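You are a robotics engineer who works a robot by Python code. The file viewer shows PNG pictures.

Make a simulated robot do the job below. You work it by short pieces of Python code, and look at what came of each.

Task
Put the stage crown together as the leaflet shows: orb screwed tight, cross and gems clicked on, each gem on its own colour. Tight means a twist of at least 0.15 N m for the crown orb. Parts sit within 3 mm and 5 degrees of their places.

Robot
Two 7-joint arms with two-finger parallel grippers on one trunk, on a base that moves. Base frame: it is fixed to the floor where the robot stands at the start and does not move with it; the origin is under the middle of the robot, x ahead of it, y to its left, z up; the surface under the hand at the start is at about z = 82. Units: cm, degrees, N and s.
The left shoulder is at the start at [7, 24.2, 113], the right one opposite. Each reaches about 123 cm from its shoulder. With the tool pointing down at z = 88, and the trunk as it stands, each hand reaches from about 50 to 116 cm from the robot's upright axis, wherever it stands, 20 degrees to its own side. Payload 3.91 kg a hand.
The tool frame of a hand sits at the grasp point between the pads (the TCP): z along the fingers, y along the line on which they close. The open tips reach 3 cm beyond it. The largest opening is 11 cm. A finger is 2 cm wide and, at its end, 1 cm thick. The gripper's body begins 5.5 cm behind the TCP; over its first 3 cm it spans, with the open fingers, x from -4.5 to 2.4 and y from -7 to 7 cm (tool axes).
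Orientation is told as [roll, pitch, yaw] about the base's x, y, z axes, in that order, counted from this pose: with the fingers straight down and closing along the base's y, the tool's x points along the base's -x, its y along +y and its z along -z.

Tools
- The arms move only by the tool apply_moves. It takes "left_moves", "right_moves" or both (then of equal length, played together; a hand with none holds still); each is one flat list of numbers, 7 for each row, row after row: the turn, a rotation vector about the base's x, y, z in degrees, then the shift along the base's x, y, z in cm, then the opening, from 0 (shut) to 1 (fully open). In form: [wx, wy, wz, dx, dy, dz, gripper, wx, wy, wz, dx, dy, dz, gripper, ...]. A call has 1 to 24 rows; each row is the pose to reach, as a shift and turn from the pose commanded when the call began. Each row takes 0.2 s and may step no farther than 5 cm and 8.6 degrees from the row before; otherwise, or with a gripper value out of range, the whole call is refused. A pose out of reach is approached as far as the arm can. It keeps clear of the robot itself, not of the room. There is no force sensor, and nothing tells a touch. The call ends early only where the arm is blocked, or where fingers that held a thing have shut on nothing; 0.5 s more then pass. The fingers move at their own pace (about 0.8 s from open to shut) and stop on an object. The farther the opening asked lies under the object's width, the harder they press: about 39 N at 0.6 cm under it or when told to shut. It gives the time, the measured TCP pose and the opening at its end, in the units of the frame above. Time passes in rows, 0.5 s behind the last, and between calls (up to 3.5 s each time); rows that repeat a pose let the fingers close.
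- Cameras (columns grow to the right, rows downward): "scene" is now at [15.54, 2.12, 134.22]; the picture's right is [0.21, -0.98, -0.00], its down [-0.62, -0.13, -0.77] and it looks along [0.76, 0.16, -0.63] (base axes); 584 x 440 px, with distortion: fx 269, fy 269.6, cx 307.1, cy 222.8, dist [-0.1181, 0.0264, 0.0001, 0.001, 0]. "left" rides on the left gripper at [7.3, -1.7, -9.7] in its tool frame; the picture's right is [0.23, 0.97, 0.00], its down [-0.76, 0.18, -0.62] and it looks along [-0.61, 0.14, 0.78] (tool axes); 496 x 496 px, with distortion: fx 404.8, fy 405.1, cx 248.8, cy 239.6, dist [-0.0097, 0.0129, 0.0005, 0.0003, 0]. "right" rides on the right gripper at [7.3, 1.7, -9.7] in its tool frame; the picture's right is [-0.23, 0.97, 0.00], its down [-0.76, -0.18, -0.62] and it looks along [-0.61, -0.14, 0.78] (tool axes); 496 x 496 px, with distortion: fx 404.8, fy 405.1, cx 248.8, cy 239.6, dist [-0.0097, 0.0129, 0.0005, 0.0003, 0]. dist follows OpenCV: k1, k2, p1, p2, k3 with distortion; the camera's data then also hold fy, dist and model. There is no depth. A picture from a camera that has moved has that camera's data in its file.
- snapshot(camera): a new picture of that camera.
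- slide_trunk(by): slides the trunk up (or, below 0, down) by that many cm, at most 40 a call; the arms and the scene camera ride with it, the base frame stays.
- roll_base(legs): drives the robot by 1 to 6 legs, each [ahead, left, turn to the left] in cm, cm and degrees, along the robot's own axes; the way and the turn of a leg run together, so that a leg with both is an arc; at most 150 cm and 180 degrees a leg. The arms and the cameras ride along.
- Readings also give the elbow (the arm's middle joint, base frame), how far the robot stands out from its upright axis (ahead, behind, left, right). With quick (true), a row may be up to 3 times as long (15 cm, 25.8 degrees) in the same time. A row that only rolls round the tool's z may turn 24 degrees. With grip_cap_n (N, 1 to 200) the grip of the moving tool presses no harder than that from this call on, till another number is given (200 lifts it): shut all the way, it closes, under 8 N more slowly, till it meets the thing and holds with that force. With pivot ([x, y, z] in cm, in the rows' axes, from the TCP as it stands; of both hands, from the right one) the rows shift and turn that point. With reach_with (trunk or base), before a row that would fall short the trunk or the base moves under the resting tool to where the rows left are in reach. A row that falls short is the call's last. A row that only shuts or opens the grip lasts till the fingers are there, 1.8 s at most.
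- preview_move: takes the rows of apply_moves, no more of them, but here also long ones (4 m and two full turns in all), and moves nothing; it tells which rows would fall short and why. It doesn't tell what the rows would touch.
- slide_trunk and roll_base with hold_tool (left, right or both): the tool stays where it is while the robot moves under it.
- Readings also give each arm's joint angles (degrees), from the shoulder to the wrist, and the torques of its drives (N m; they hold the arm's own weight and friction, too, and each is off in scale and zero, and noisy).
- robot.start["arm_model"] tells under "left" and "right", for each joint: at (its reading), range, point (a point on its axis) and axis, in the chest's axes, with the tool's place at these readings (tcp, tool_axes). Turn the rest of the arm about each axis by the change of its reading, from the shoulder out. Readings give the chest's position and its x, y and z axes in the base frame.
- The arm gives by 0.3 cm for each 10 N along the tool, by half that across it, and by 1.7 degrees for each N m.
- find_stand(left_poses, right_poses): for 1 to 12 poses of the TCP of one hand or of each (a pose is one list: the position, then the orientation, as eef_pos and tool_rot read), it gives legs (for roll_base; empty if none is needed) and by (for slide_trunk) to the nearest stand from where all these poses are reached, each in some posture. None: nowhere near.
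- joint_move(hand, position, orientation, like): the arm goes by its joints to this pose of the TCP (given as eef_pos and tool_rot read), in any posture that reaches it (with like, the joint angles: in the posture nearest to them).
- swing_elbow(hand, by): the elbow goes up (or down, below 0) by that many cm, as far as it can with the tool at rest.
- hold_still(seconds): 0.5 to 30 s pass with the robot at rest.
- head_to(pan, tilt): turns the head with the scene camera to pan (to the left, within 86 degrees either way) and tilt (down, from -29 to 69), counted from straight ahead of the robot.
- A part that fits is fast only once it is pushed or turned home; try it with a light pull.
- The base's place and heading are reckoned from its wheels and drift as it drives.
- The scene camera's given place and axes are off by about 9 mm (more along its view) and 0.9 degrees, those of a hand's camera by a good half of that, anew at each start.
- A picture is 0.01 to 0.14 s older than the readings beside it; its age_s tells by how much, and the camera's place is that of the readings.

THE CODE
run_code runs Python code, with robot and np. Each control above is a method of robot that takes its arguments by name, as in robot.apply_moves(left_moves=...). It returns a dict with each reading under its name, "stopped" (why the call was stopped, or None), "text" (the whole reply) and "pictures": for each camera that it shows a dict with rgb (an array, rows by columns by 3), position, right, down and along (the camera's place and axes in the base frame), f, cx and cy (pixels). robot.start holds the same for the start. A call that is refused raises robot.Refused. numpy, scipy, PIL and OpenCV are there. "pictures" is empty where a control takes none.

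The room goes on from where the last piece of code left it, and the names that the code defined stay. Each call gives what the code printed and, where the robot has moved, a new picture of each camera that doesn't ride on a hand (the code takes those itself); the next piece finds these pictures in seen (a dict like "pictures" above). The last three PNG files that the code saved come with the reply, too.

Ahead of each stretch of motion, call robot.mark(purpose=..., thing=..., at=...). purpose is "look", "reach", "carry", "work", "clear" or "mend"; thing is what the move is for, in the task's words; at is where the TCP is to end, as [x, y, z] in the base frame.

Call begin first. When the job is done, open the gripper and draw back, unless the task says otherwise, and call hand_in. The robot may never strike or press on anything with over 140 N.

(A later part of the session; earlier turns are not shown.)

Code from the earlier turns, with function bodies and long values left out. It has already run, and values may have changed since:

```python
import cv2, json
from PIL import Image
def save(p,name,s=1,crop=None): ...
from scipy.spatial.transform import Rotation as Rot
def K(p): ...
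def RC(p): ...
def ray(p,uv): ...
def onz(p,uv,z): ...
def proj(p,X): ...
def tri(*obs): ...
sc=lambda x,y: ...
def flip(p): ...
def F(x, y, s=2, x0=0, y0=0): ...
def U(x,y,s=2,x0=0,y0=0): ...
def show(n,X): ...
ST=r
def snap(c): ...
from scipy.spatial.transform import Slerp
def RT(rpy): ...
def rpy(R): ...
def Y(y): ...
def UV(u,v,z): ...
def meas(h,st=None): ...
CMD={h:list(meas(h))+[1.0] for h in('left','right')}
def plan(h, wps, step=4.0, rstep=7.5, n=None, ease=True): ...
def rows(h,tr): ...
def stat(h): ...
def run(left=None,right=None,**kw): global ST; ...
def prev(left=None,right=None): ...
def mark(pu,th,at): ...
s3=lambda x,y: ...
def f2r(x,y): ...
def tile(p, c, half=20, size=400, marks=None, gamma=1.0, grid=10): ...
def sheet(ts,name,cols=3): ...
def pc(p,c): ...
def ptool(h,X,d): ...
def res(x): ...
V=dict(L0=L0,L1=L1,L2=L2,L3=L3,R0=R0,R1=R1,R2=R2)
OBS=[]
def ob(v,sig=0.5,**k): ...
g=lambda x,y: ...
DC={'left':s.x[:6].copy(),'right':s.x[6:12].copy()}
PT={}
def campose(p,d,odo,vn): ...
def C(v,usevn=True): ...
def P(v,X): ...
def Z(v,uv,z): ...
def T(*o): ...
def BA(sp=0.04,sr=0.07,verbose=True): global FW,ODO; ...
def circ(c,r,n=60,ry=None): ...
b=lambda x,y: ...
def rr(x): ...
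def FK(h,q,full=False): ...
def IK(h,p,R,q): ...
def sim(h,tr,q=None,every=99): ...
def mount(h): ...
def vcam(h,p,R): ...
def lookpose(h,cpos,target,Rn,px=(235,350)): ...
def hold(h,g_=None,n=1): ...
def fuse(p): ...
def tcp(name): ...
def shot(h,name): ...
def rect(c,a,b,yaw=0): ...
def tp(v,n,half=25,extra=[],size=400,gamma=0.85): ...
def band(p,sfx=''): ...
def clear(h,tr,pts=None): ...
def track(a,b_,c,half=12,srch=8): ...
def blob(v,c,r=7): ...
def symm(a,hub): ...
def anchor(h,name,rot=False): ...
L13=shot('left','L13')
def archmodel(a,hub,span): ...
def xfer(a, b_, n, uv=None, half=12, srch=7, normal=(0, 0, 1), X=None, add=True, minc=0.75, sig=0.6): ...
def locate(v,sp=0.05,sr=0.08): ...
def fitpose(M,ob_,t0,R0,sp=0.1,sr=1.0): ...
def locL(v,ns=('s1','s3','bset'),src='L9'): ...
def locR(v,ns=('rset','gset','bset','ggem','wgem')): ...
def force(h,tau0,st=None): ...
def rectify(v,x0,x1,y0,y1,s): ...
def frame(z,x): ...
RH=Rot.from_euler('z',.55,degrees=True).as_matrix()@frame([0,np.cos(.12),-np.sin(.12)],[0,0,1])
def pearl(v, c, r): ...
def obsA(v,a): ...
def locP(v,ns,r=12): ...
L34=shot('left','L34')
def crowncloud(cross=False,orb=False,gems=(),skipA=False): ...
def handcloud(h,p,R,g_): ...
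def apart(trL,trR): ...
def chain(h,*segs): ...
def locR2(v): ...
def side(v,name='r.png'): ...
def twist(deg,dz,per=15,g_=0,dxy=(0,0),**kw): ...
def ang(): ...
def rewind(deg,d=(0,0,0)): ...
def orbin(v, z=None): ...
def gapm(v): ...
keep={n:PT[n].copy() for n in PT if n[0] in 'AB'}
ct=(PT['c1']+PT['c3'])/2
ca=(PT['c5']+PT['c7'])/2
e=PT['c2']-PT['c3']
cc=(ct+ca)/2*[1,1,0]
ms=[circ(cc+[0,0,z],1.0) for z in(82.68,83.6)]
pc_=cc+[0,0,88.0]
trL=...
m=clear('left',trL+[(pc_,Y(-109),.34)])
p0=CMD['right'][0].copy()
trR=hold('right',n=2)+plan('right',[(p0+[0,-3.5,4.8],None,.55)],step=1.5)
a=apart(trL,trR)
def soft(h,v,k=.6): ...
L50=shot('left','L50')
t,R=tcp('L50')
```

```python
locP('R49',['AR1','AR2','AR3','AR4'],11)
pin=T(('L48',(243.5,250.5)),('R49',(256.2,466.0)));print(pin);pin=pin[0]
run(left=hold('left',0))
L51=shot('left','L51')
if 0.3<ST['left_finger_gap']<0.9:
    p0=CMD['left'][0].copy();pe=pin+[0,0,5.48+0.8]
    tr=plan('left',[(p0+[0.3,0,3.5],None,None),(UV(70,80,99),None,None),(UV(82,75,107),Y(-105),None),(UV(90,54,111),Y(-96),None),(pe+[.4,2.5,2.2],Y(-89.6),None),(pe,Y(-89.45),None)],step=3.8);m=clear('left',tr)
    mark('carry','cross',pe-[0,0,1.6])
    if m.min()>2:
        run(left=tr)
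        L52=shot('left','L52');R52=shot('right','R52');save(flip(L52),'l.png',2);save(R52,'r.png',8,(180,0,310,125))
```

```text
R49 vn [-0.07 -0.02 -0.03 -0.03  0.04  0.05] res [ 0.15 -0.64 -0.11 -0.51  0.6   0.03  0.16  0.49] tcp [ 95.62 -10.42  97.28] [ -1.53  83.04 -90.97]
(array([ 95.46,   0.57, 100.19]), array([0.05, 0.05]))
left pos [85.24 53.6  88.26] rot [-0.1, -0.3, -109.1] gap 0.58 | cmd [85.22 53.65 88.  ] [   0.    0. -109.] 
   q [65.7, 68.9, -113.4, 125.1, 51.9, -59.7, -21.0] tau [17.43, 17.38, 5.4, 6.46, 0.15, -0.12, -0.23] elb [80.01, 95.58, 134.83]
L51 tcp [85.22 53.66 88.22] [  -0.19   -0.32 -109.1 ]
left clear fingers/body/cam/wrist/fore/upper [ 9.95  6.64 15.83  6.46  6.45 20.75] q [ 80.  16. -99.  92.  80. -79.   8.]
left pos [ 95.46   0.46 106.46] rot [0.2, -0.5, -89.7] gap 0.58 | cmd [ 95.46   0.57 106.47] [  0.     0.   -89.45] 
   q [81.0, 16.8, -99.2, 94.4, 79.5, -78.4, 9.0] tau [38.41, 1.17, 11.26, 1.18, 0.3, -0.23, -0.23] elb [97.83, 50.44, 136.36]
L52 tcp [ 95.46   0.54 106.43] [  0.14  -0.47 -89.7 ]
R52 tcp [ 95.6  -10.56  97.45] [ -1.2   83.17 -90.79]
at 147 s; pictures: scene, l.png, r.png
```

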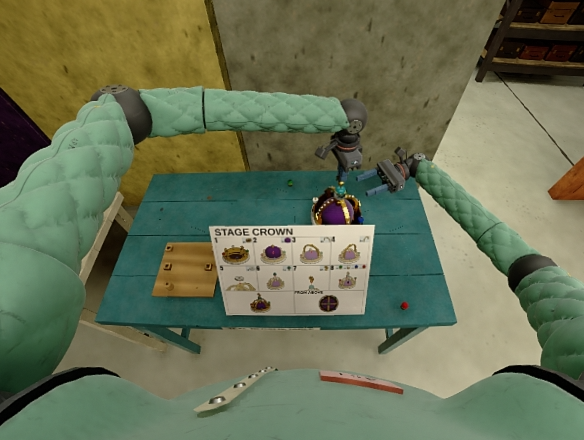

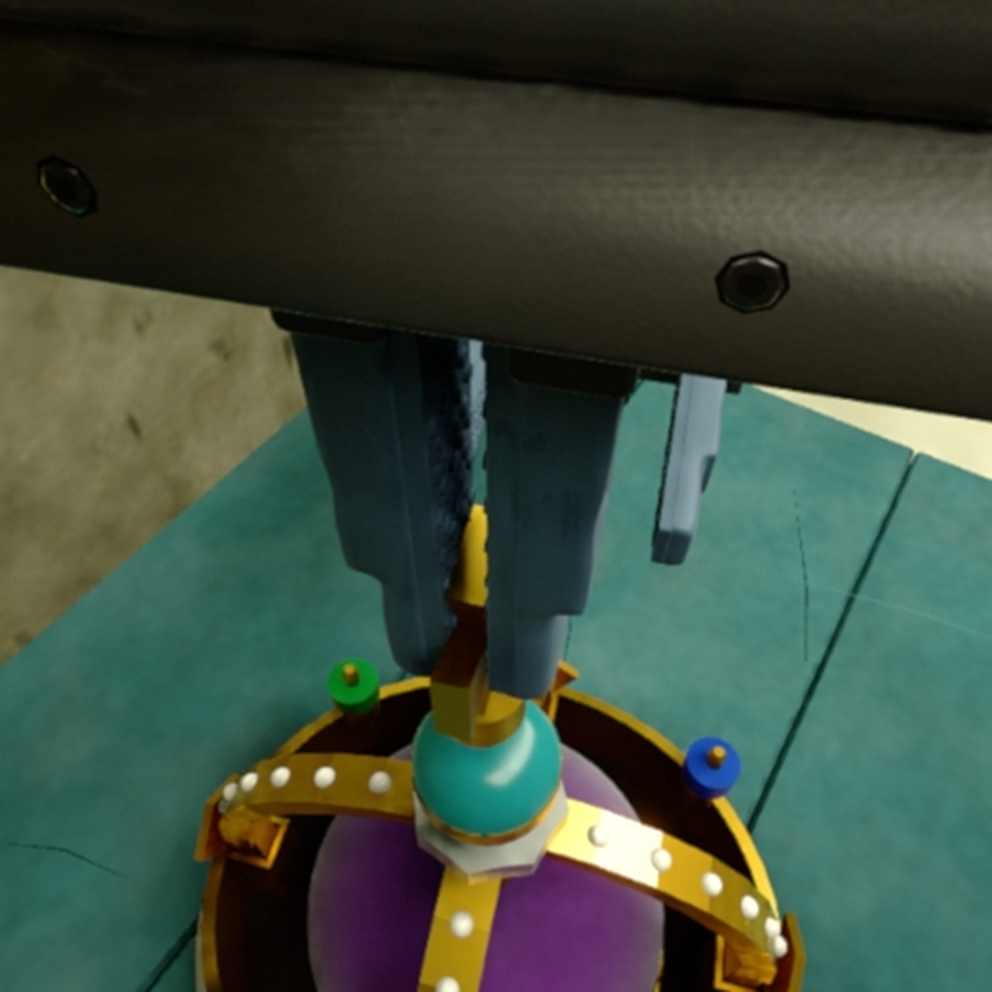

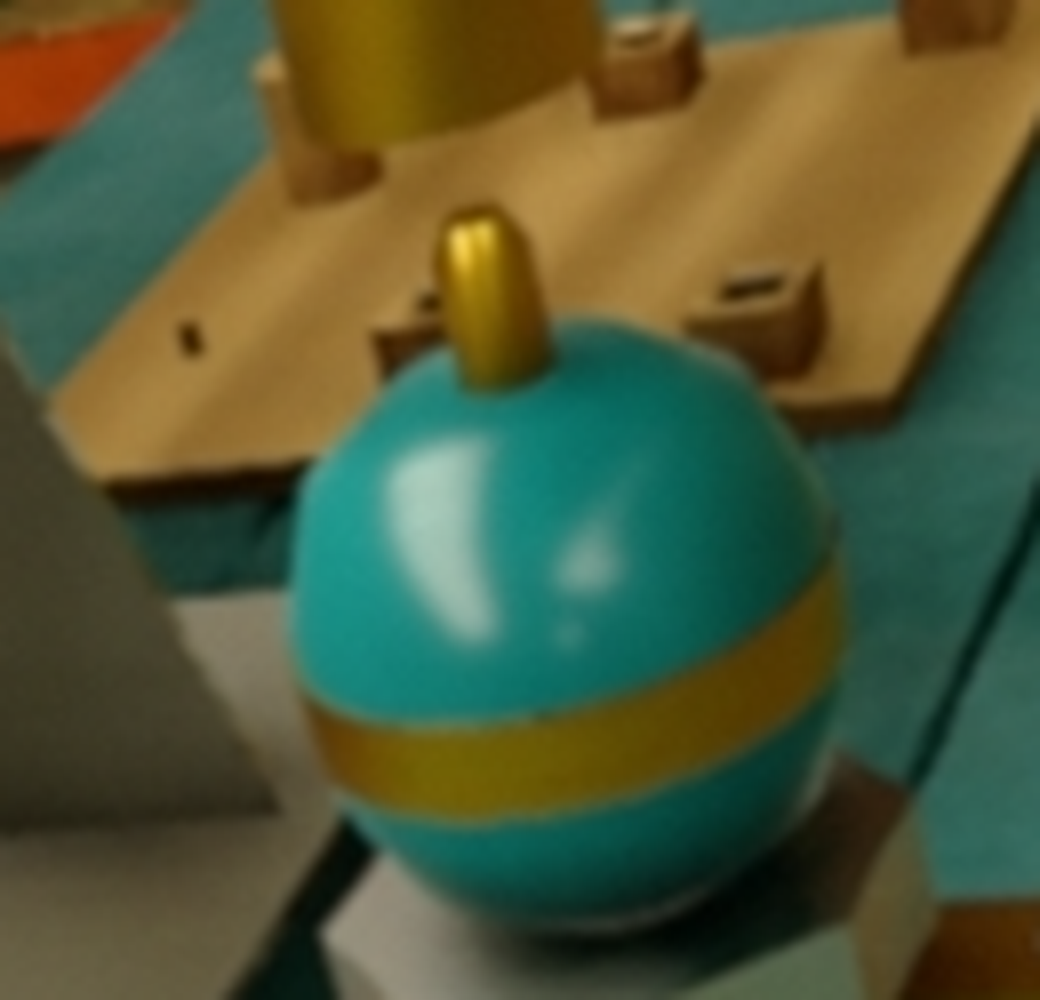

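```python
locP('R52',['AR1','AR2','AR3','AR4'],11)
for n in('bset','gset'):xfer('L9' if n=='bset' else 'L9','L52','bset',half=16,add=n=='bset') if n=='bset' else None
locP('L52',['AL1','BR2','BR3','BL2'],9)
t,R=tcp('L52');base=t+R@[0,0,5.52];print(base,pin)
ms=[circ(base,.9),circ(pin-[0,0,2.39-.3],1.7),circ(pin-[0,0,2.39+.3],1.7),circ(pin,.18)]
sheet([tile(L52,(243,375),50,600,[P('L52',m) for m in ms]),tile(R52,(250,445),50,600,[P('R52',m) for m in ms]),tile(L52,(243,375),50,600),tile(L51,(243,345),50,600,[ptool('left',circ([0,0,5.52],.9),DC['left'])])],'a.png',2)
```

```text
R52 vn [-0.03 -0.07 -0.1  -0.12  0.01  0.02] res [-0.15 -1.18 -0.32 -0.83  0.49 -0.28 -0.01  0.51] tcp [ 95.57 -10.65  97.33] [ -1.28  83.05 -90.84]
L52 bset [356.25 381.19] d [1.78 1.17] 0.9
L52 vn [-0.03 -0.01  0.05 -0.03 -0.05  0.05] res [-3.16 -0.86 -0.34 -0.04  8.4   1.79 -2.87 -0.93 -2.28 -0.64] tcp [ 95.44   0.53 106.49] [  0.19  -0.5  -89.65]
[ 95.46   0.49 100.97] [ 95.46   0.57 100.19]
at 147 s; pictures: a.png
```

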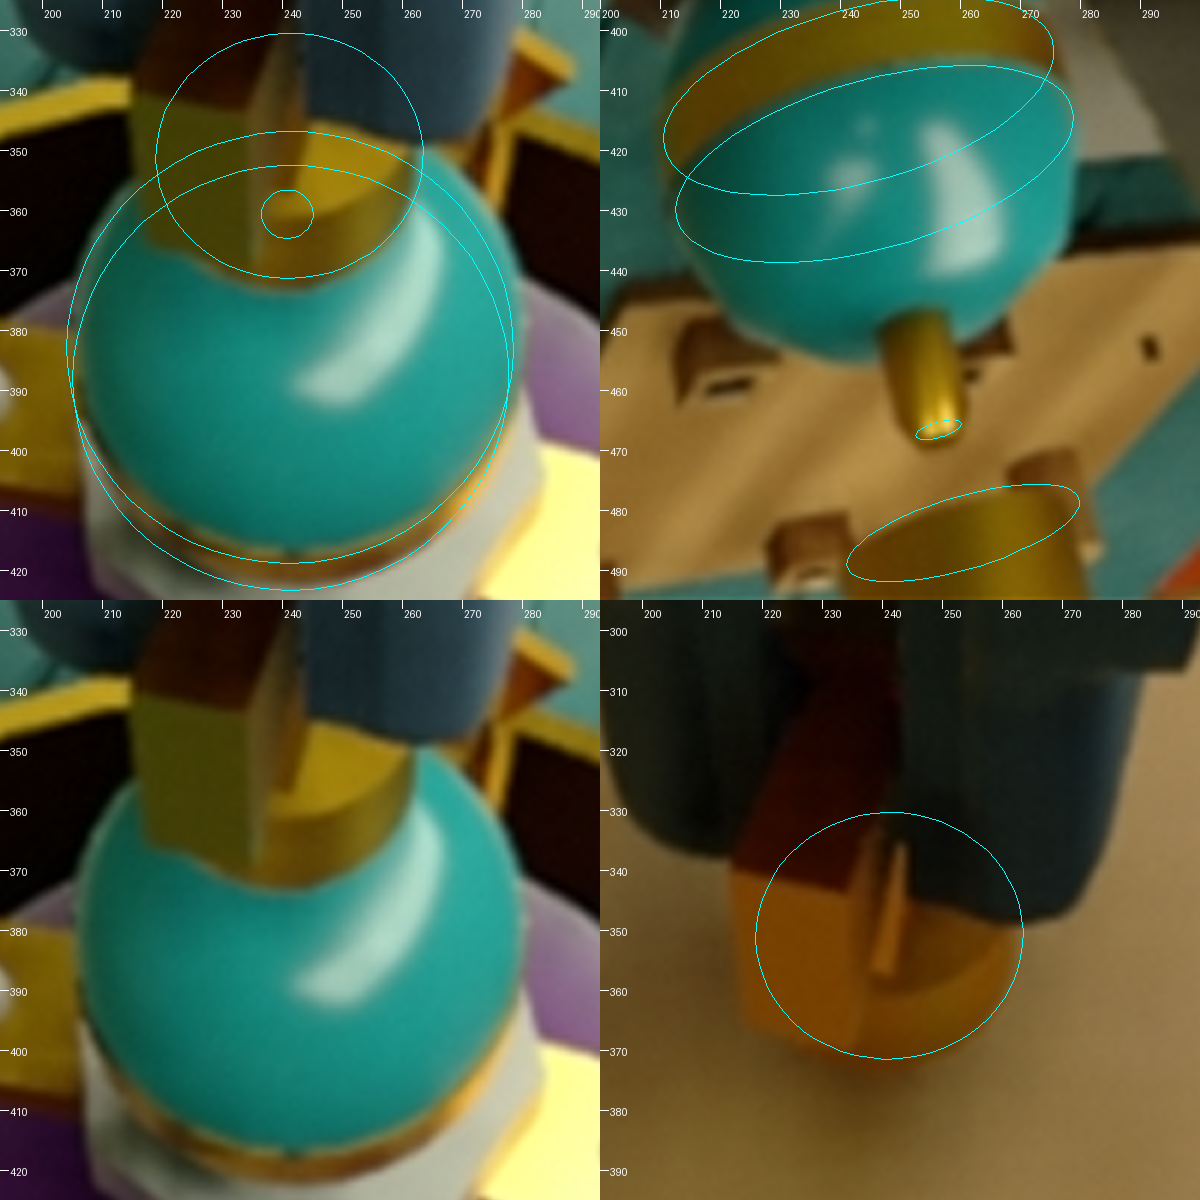

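```python
OBS[:]=[o for o in OBS if o[0]!='L52']
tau0=ST['left_joint torques'];p0=CMD['left'][0].copy();Rl=CMD['left'][1]
run(left=[(p0+[-.03,-.05,-z],Rl,0) for z in(.35,.65,.9)]);print(force('left',tau0))
L53=shot('left','L53');R53=shot('right','R53');tile(L53,(243,365),60,840).save('l.png');save(R53,'r.png',8,(180,0,310,125))
```

```text
left pos [ 95.49   0.32 105.58] rot [0.1, -0.5, -89.7] gap 0.58 | cmd [ 95.43   0.52 105.57] [  0.     0.   -89.45] 
   q [80.4, 16.6, -99.4, 94.0, 79.0, -78.0, 9.0] tau [38.21, 0.17, 10.79, 1.18, 0.13, -0.25, -0.18] elb [97.68, 49.85, 135.93]
[-0.14  0.36  0.78]
L53 tcp [ 95.45   0.39 105.49] [  0.08  -0.45 -89.69]
R53 tcp [ 95.6  -10.55  97.45] [ -1.18  83.16 -90.77]
at 148 s; pictures: scene, l.png, r.png
```

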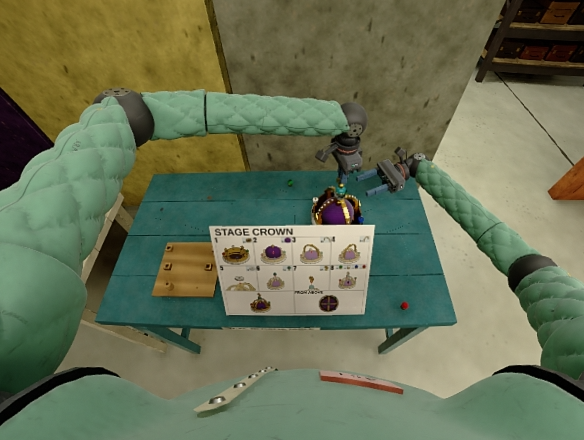

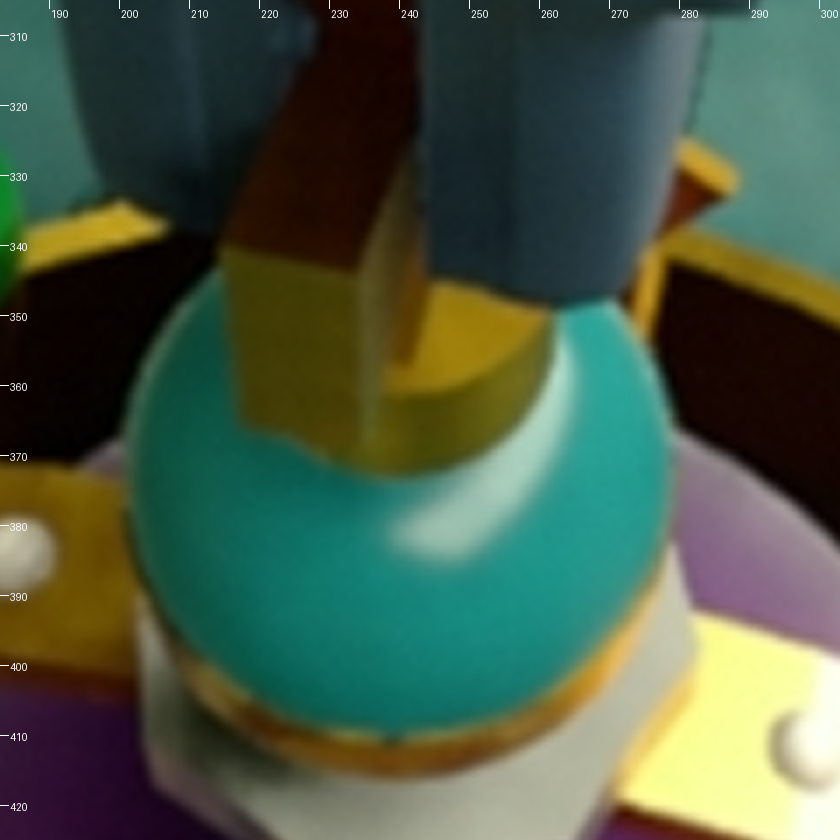

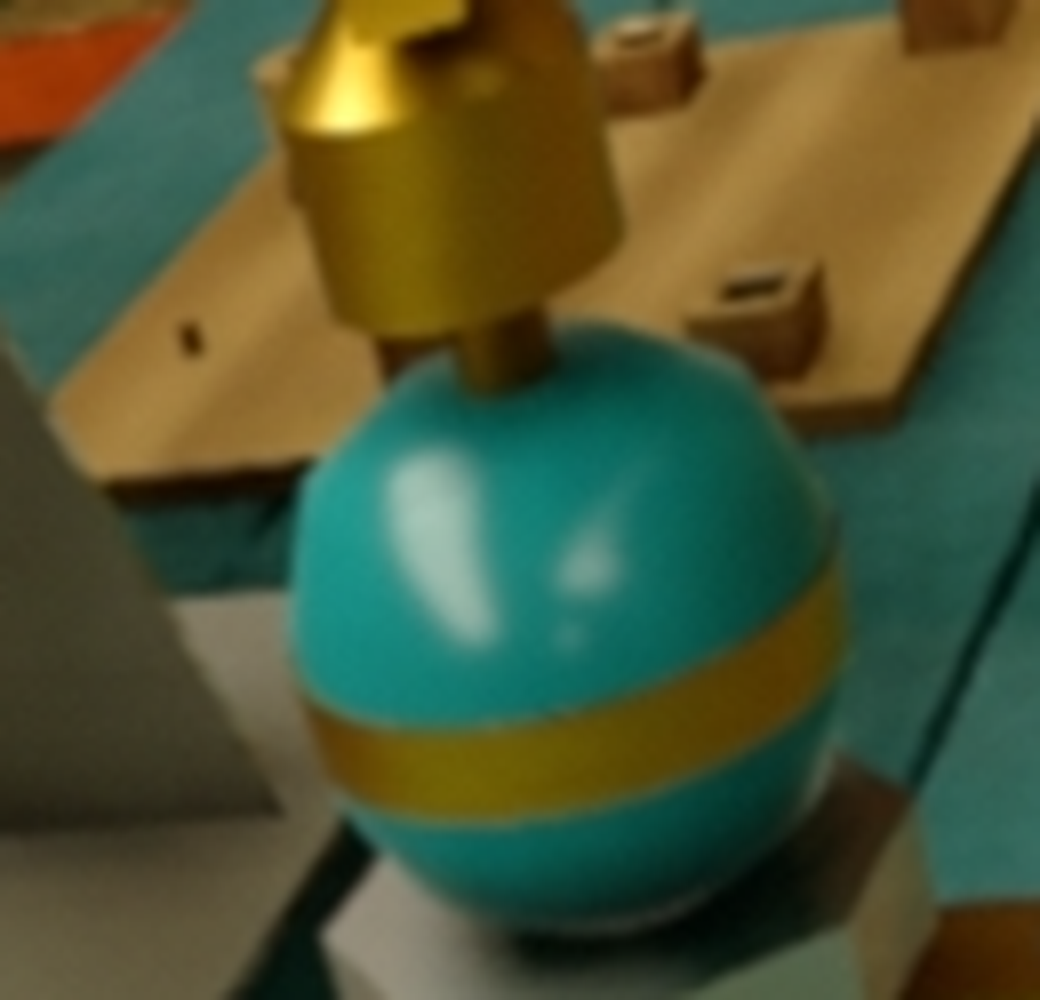

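```python
p0=CMD['left'][0].copy();mark('work','cross',p0-[0,0,.7])
run(left=[(p0+[0,.04,-z],Rl,0) for z in(.3,.6,.85)]);print(force('left',tau0))
L54=shot('left','L54');R54=shot('right','R54');save(R54,'r0.png',8,(180,0,310,125))
run(left=[(p0+[0,.04,-z],Rl,0) for z in(1.2,1.55)]);print(force('left',tau0))
L55=shot('left','L55');R55=shot('right','R55');save(R55,'r.png',8,(180,0,310,125));print(track('L53','L55',(228,345),12))
```

```text
left pos [ 95.47   0.51 104.96] rot [0.2, -0.5, -89.7] gap 0.58 | cmd [ 95.43   0.56 104.72] [  0.     0.   -89.45] 
   q [80.0, 16.5, -99.6, 93.8, 78.5, -77.8, 9.0] tau [34.39, 0.47, 7.89, 0.93, 0.26, -0.22, -0.25] elb [98.2, 50.0, 135.32]
[0.27 0.37 6.37]
L54 tcp [ 95.42   0.48 104.93] [  0.17  -0.45 -89.7 ]
R54 tcp [ 95.58 -10.57  97.45] [ -1.16  83.17 -90.7 ]
left pos [ 95.46   0.51 104.96] rot [0.3, -0.5, -89.7] gap 0.58 | cmd [ 95.43   0.56 104.02] [  0.     0.   -89.45] 
   q [79.9, 16.4, -99.6, 93.5, 78.4, -77.7, 8.8] tau [28.06, 2.73, 2.98, 0.58, 0.48, -0.53, -0.29] elb [97.45, 49.73, 135.49]
[ 0.76 -1.45 14.9 ]
L55 tcp [ 95.41   0.49 104.93] [  0.26  -0.47 -89.71]
R55 tcp [ 95.6  -10.55  97.44] [ -0.98  83.11 -90.48]
(array([0.03, 0.04]), np.float32(0.99551266))
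at 149 s; pictures: scene, r0.png, r.png
```

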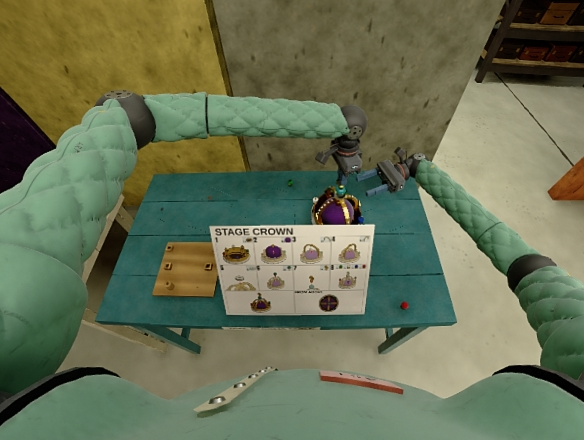

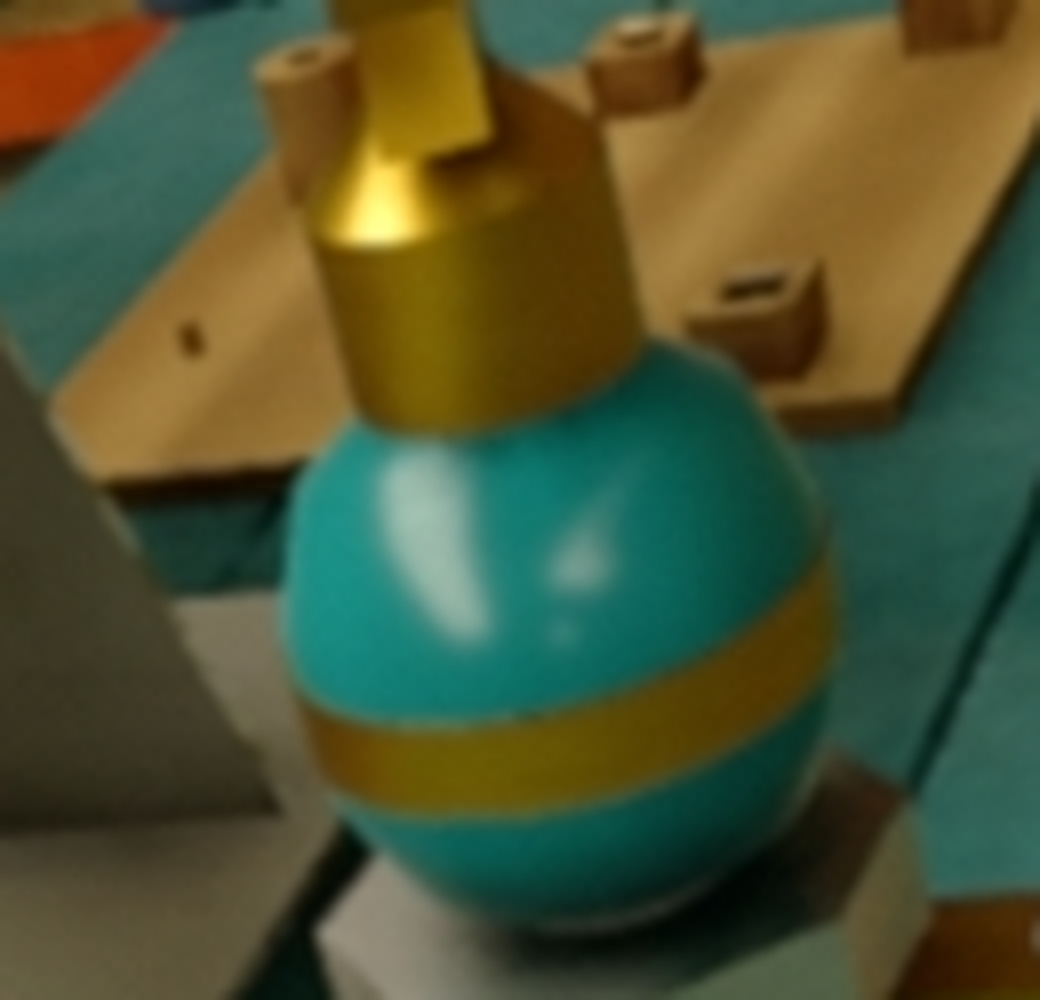

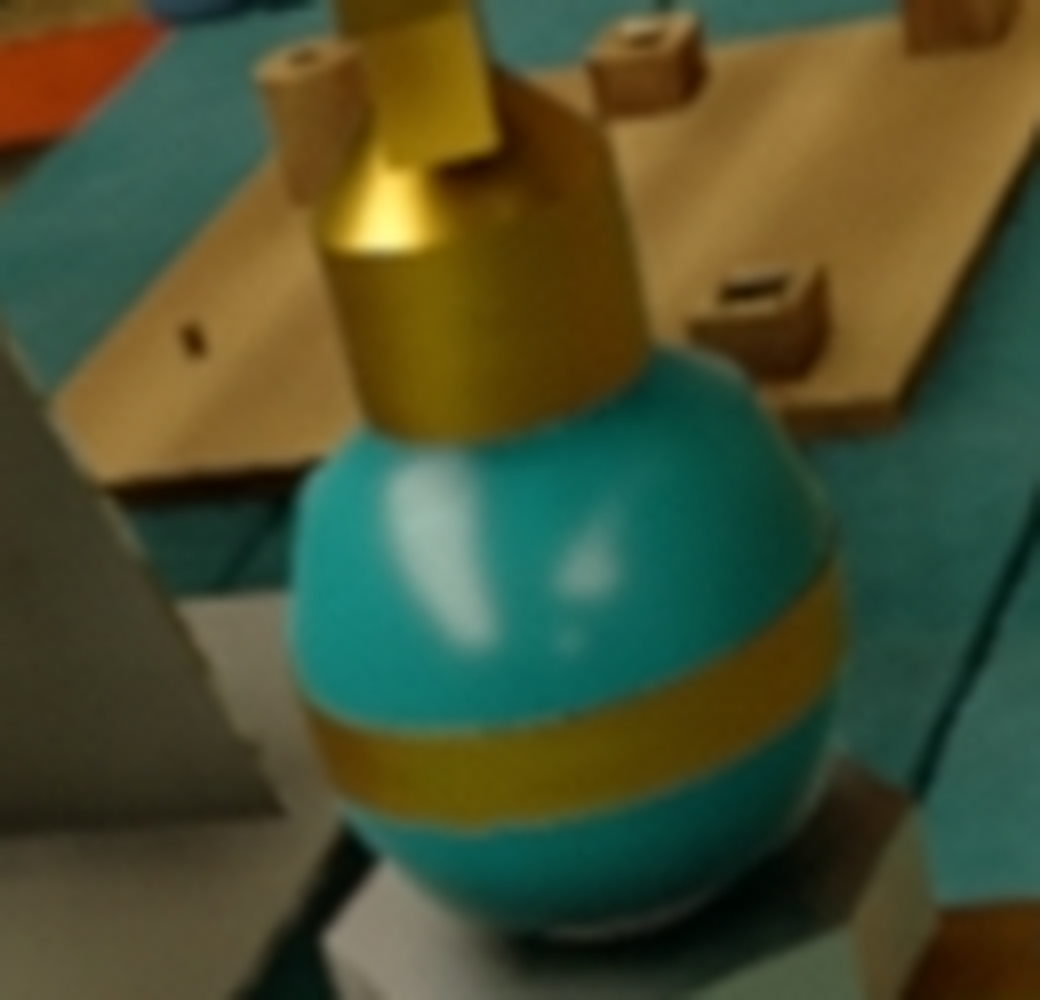

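```python
p=CMD['left'][0].copy();p[2]=105.3;mark('work','cross',p)
run(left=[(p-[0,0,.6],Rl,0),(p,Rl,0)]);print(force('left',tau0))
L56=shot('left','L56');R56=shot('right','R56');save(R56,'r.png',8,(180,0,310,125))
pts=dict(cross=(495-233,495-22),orb=(495-250,495-92),pearl=(495-272,495-196),red=(495-193,495-190),fleur=(495-298,495-322))
print({n:track('R55','R56',c,12,10)[0] for n,c in pts.items()})
```

```text
left pos [ 95.31   0.54 105.12] rot [0.2, -0.6, -89.7] gap 0.58 | cmd [ 95.43   0.56 105.3 ] [  0.     0.   -89.45] 
   q [79.9, 16.8, -99.3, 94.2, 78.4, -77.9, 9.1] tau [39.42, 0.59, 11.9, 1.74, 0.27, -0.31, -0.16] elb [97.81, 50.38, 135.54]
[ 0.39 -0.24 -1.71]
L56 tcp [ 95.24   0.57 105.08] [  0.18  -0.59 -89.74]
R56 tcp [ 95.65 -10.59  97.43] [ -1.26  83.11 -90.82]
{'cross': array([3.49, 7.09]), 'orb': array([4.8 , 6.16]), 'pearl': array([2.99, 5.63]), 'red': array([0.02, 0.13]), 'fleur': array([1.27, 1.07])}
at 150 s; pictures: scene, r.png
```

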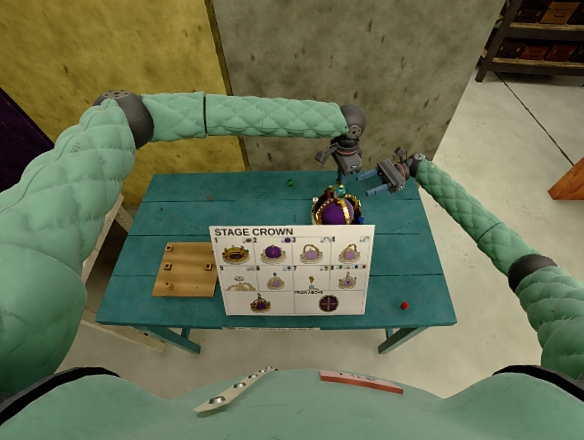

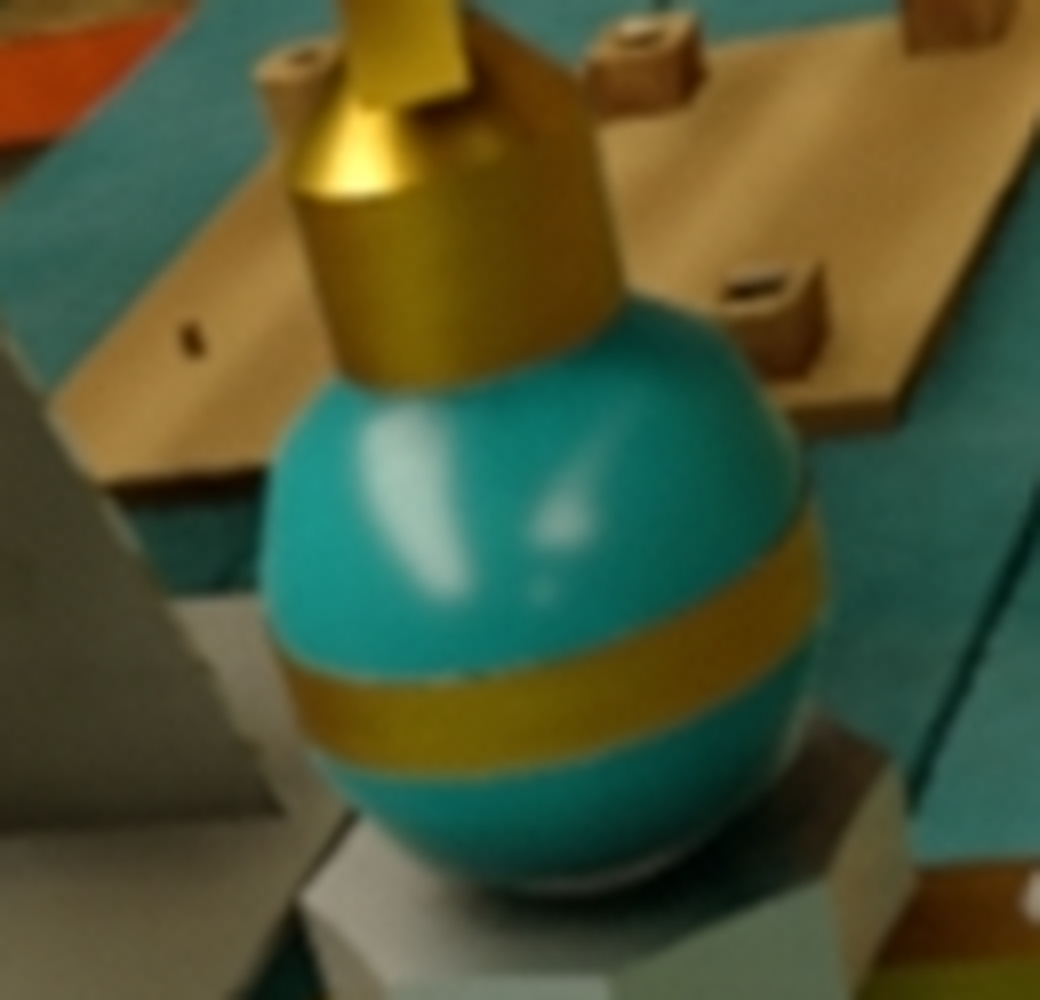

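```python
p=CMD['left'][0]+[.06,0,0];p[2]=104.7;mark('work','cross',p)
run(left=[(p,Rl,0)]);print(force('left',tau0))
mark('clear','cross',p+[0,0,5])
run(left=hold('left',.42))
L57=shot('left','L57');R57=shot('right','R57');save(R57,'r.png',2);save(flip(L57),'l.png',2)
print({n:track('R55','R57',c,12,10)[0] for n,c in pts.items()})
def octa(c,r,a0):
    a=np.radians(a0+45*np.arange(9));return np.array(c)+np.c_[r*np.cos(a),r*np.sin(a),0*a]
def topview(v,c,half=1.8,s=110,gamma=.8):
    xs,ys=np.meshgrid(np.arange(-half,half,1/s),np.arange(half,-half,-1/s));X=np.array(c)+np.stack([xs,ys,0*xs],-1)
    uv=P(v,X.reshape(-1,3)).reshape(*xs.shape,2).astype(np.float32);o=cv2.remap(flip(V[v]),uv[...,0],uv[...,1],cv2.INTER_CUBIC);return Image.fromarray((255*(o/255.)**gamma).astype(np.uint8))
sheet([topview(v,PT['wtop']) for v in('L3','L4','L6')]+[topview(v,PT['gtop']) for v in('L4','L6','L35')],'a.png')
vs=np.array([Z('L6',q,PT['wtop'][2]) for q in[(458.3,346),(463,340.3),(470.5,341.5),(477.5,347.7),(479.8,355),(475,359.5),(467,358.2),(460,352.5)]]);c=vs.mean(0);z=(vs-c)[:,0]+1j*(vs-c)[:,1];print(c,abs(z),np.degrees(np.angle(z))%45,PT['wtop'],PT['wgem'],PT['gtop'],PT['ggem'],PT['bgem'])
```

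```text
left pos [ 95.27   0.5  104.94] rot [0.2, -0.5, -89.7] gap 0.58 | cmd [ 95.49   0.56 104.7 ] [  0.     0.   -89.45] 
   q [79.8, 16.6, -99.4, 94.0, 78.2, -77.9, 9.1] tau [34.51, 1.7, 8.05, 1.16, 0.51, -0.56, -0.3] elb [97.74, 50.04, 135.6]
[ 0.79 -1.5   5.12]
left pos [ 95.21   0.44 104.58] rot [0.0, -0.1, -89.8] gap 4.63 | cmd [ 95.49   0.56 104.7 ] [  0.     0.   -89.45] 
   q [79.6, 16.5, -99.4, 93.7, 78.4, -78.0, 8.8] tau [38.22, 0.95, 11.14, 1.73, 0.22, -0.18, -0.16] elb [98.2, 50.18, 135.3]
L57 tcp [ 95.29   0.55 104.57] [ -0.04  -0.11 -89.72]
R57 tcp [ 95.58 -10.56  97.4 ] [ -1.54  83.23 -91.01]
{'cross': array([0.73, 1.5 ]), 'orb': array([2.54, 1.08]), 'pearl': array([1.95, 1.18]), 'red': array([1.05, 0.76]), 'fleur': array([1.93, 1.07])}
[92.39 19.54 84.74] [0.59 0.64 0.62 0.58 0.61 0.61 0.59 0.59] [17.93 10.36 15.77 13.27 12.74 12.56 14.41 13.95] [92.37 19.54 84.74] [92.32 19.52 83.8 ] [117.65  11.52  84.69] [117.61  11.51  83.78] [108.18 -26.4   84.02]
at 152 s; pictures: scene, r.png, l.png, a.png
```

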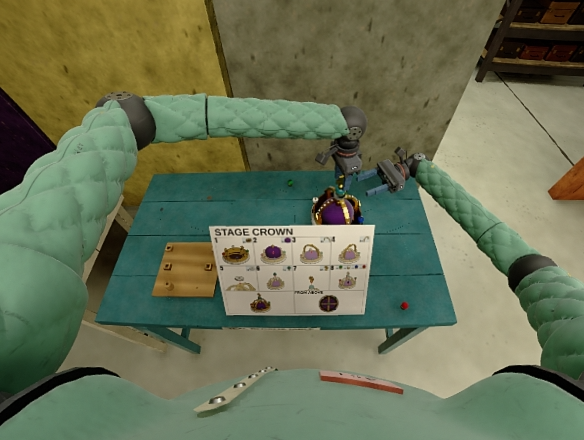

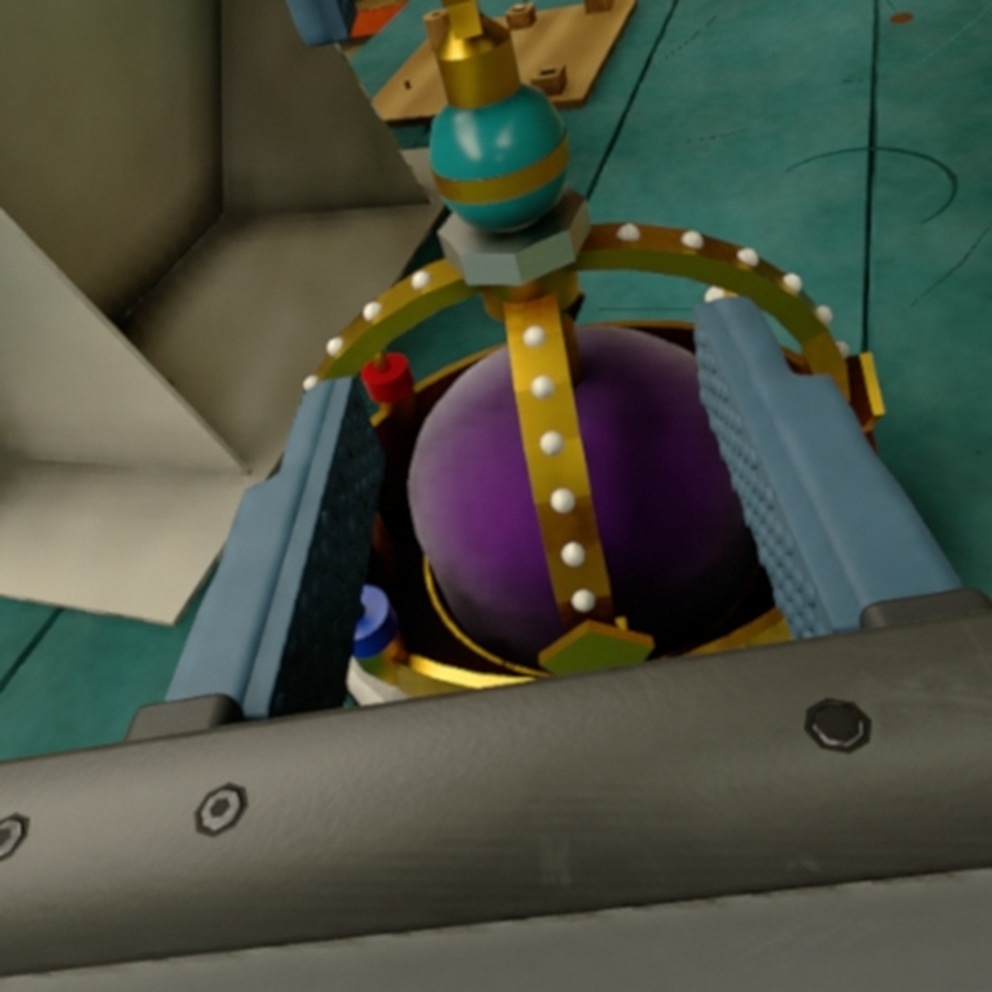

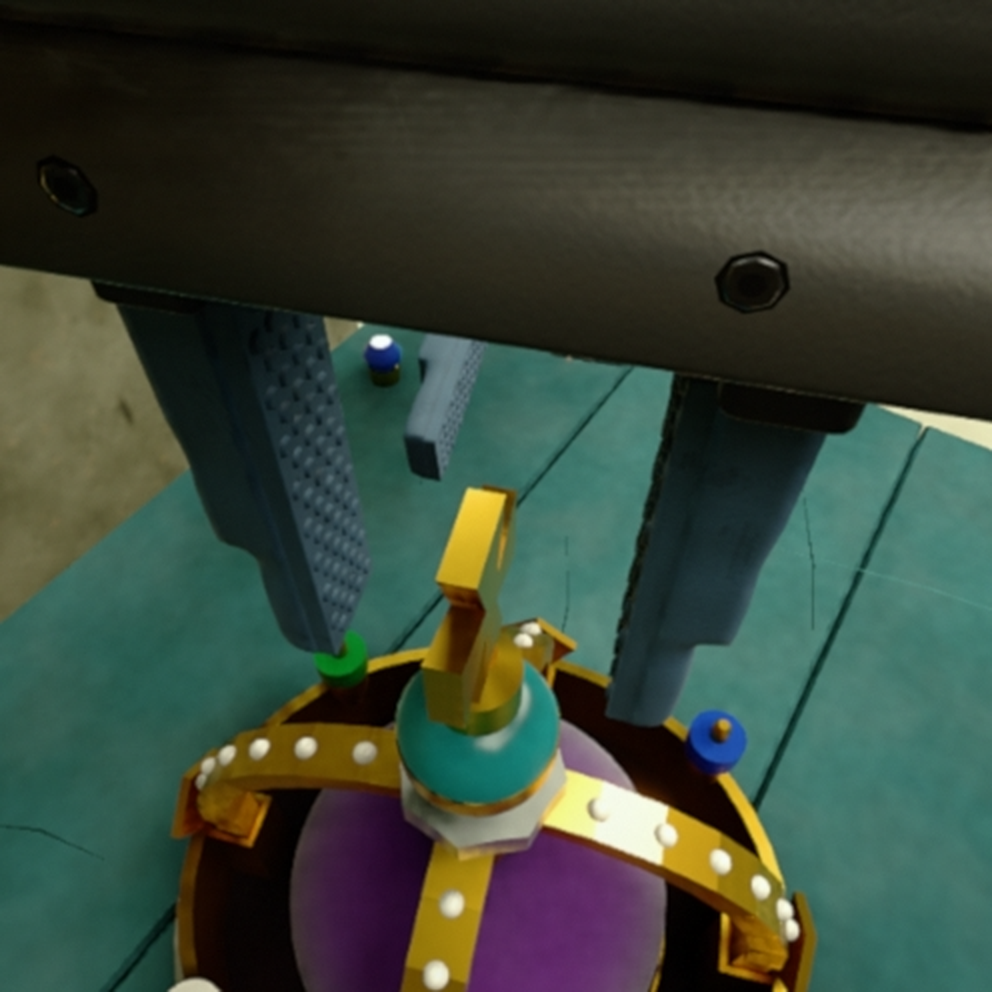

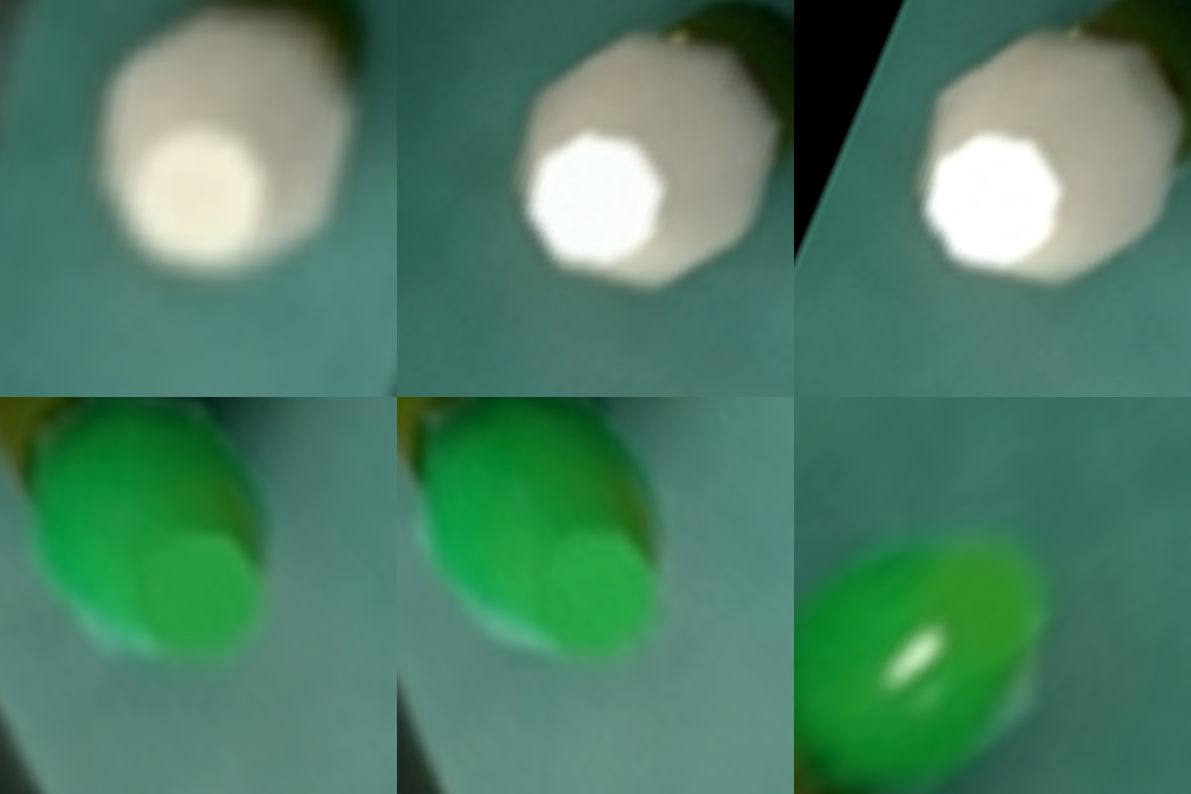

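```python
bg=T(('L57',(191.3,176.5)),('R2',(272.8,344.3)),('R0',(495-274,495-328)));print(bg);bg=bg[0]
soft('left','L57');soft('right','R57')
CR=crowncloud(True,True)
p0=CMD['left'][0].copy();gg=(PT['gtop']+PT['ggem'])/2*[1,1,0]
trL=plan('left',[(p0+[0,0,4.5],None,None),(p0+[8,4,4.5],Y(-115),None),(gg+[-2,-1,98],Y(-165),None),(gg+[0,0,91.5],Y(-177.5),.42)]);m=clear('left',trL);m3=clear('left',trL[2:],CR)
p0=CMD['right'][0].copy();bg=bg*[1,1,0]
trR=plan('right',[(p0+[2,-6,0],Slerp([0,1],Rot.from_matrix([RH,Y(-30)]))(.3).as_matrix(),None),(bg+[0,0,91.5],Y(-30),.42)]);m2=clear('right',trR);m4=clear('right',trR,CR)
a=apart(trL,trR);prev(left=trL,right=trR)
mark('reach','green gem',gg+[0,0,86])
if min(m.min(),m2.min(),m3.min(),m4.min())>1.5 and a>3:
    run(left=trL,right=trR)
    L58=shot('left','L58');R58=shot('right','R58');save(flip(L58),'l.png',2);save(flip(R58),'r.png',2)
    sheet([tp('L58',gg+[0,0,83.8],35,size=500),tp('R58',bg+[0,0,83.8],35,size=500),topview('L58',gg+[0,0,83.8],2,125),topview('R58',bg+[0,0,83.8],2,125)],'a.png',2)
```

```text
(array([108.29, -26.4 ,  83.88]), array([0.06, 0.04, 0.1 ]))
left clear fingers/body/cam/wrist/fore/upper [16.78 13.98 16.26 21.54 14.25 17.25] q [  74.   19. -103.   65.   83.  -67. -109.]
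left clear fingers/body/cam/wrist/fore/upper [ 0.59  9.02 14.38 16.64 16.65 47.35] q [  74.   19. -103.   65.   83.  -67. -109.]
right clear fingers/body/cam/wrist/fore/upper [22.6  24.85 29.6  33.71 22.78 25.52] q [  59.   32.  -70.   61. -114.   79. -144.]
right clear fingers/body/cam/wrist/fore/upper [ 4.81 10.91 16.43 19.14 19.13 39.04] q [  59.   32.  -70.   61. -114.   79. -144.]
hands apart [10. 12. 13. 15. 18. 19. 20. 20. 21. 21. 22. 22. 23. 24. 24.]
every row is in reach
every row is in reach
at 152 s; pictures: scene
```

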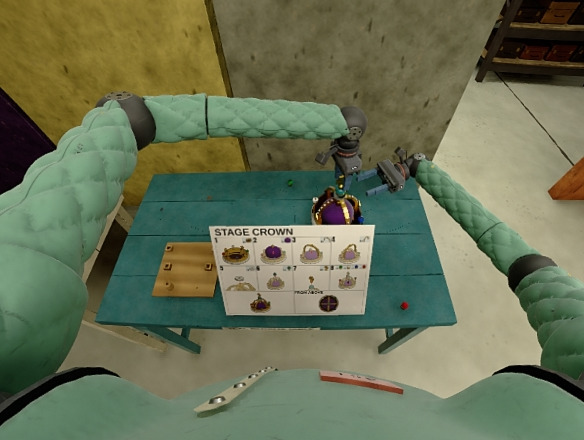

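```python
CR=CR[:-1]
p0=CMD['left'][0].copy()
trL=plan('left',[(p0+[0,0,5.5],None,None),(p0+[8,4,5.5],Y(-115),None),(gg+[-2,-1,98],Y(-165),None),(gg+[0,0,91.5],Y(-177.5),.42)]);m3=clear('left',trL[2:],CR)
if m3.min()>1.5:
    run(left=trL,right=trR)
    L58=shot('left','L58');R58=shot('right','R58');save(flip(L58),'l.png',2);save(flip(R58),'r.png',2)
    sheet([tp('L58',gg+[0,0,83.8],35,size=500),tp('R58',bg+[0,0,83.8],35,size=500),topview('L58',gg+[0,0,83.8],2,125),topview('R58',bg+[0,0,83.8],2,125)],'a.png',2)
```

```text
left clear fingers/body/cam/wrist/fore/upper [ 2.62 11.12 14.99 18.59 18.57 47.34] q [  74.   19. -103.   65.   83.  -67. -109.]
left pos [117.62  11.56  91.69] rot [-0.2, -0.1, -177.5] gap 4.63 | cmd [117.63  11.52  91.5 ] [   0.     0.  -177.5] 
   q [74.4, 20.4, -102.0, 67.7, 82.1, -68.1, -107.8] tau [41.31, 3.45, 8.82, 0.3, 0.19, -0.14, -0.27] elb [96.99, 54.3, 130.76]
right pos [108.04 -26.27  91.39] rot [0.2, 0.1, -30.0] gap 4.52 | cmd [108.29 -26.4   91.5 ] [ -0.   0. -30.] 
   q [58.6, 34.0, -70.2, 63.5, -113.7, 79.1, -142.1] tau [49.39, 14.66, 13.0, 0.88, -0.72, -0.24, 0.08] elb [57.95, -28.99, 122.3]
L58 tcp [117.66  11.56  91.61] [  -0.2    -0.1  -177.46]
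R58 tcp [108.07 -26.31  91.44] [  0.2    0.17 -30.07]
L58 [117.63  11.52  83.8 ] [240.27 372.51]
R58 [108.29 -26.4   83.8 ] [233.52 350.43]
at 156 s; pictures: scene, l.png, r.png, a.png
```

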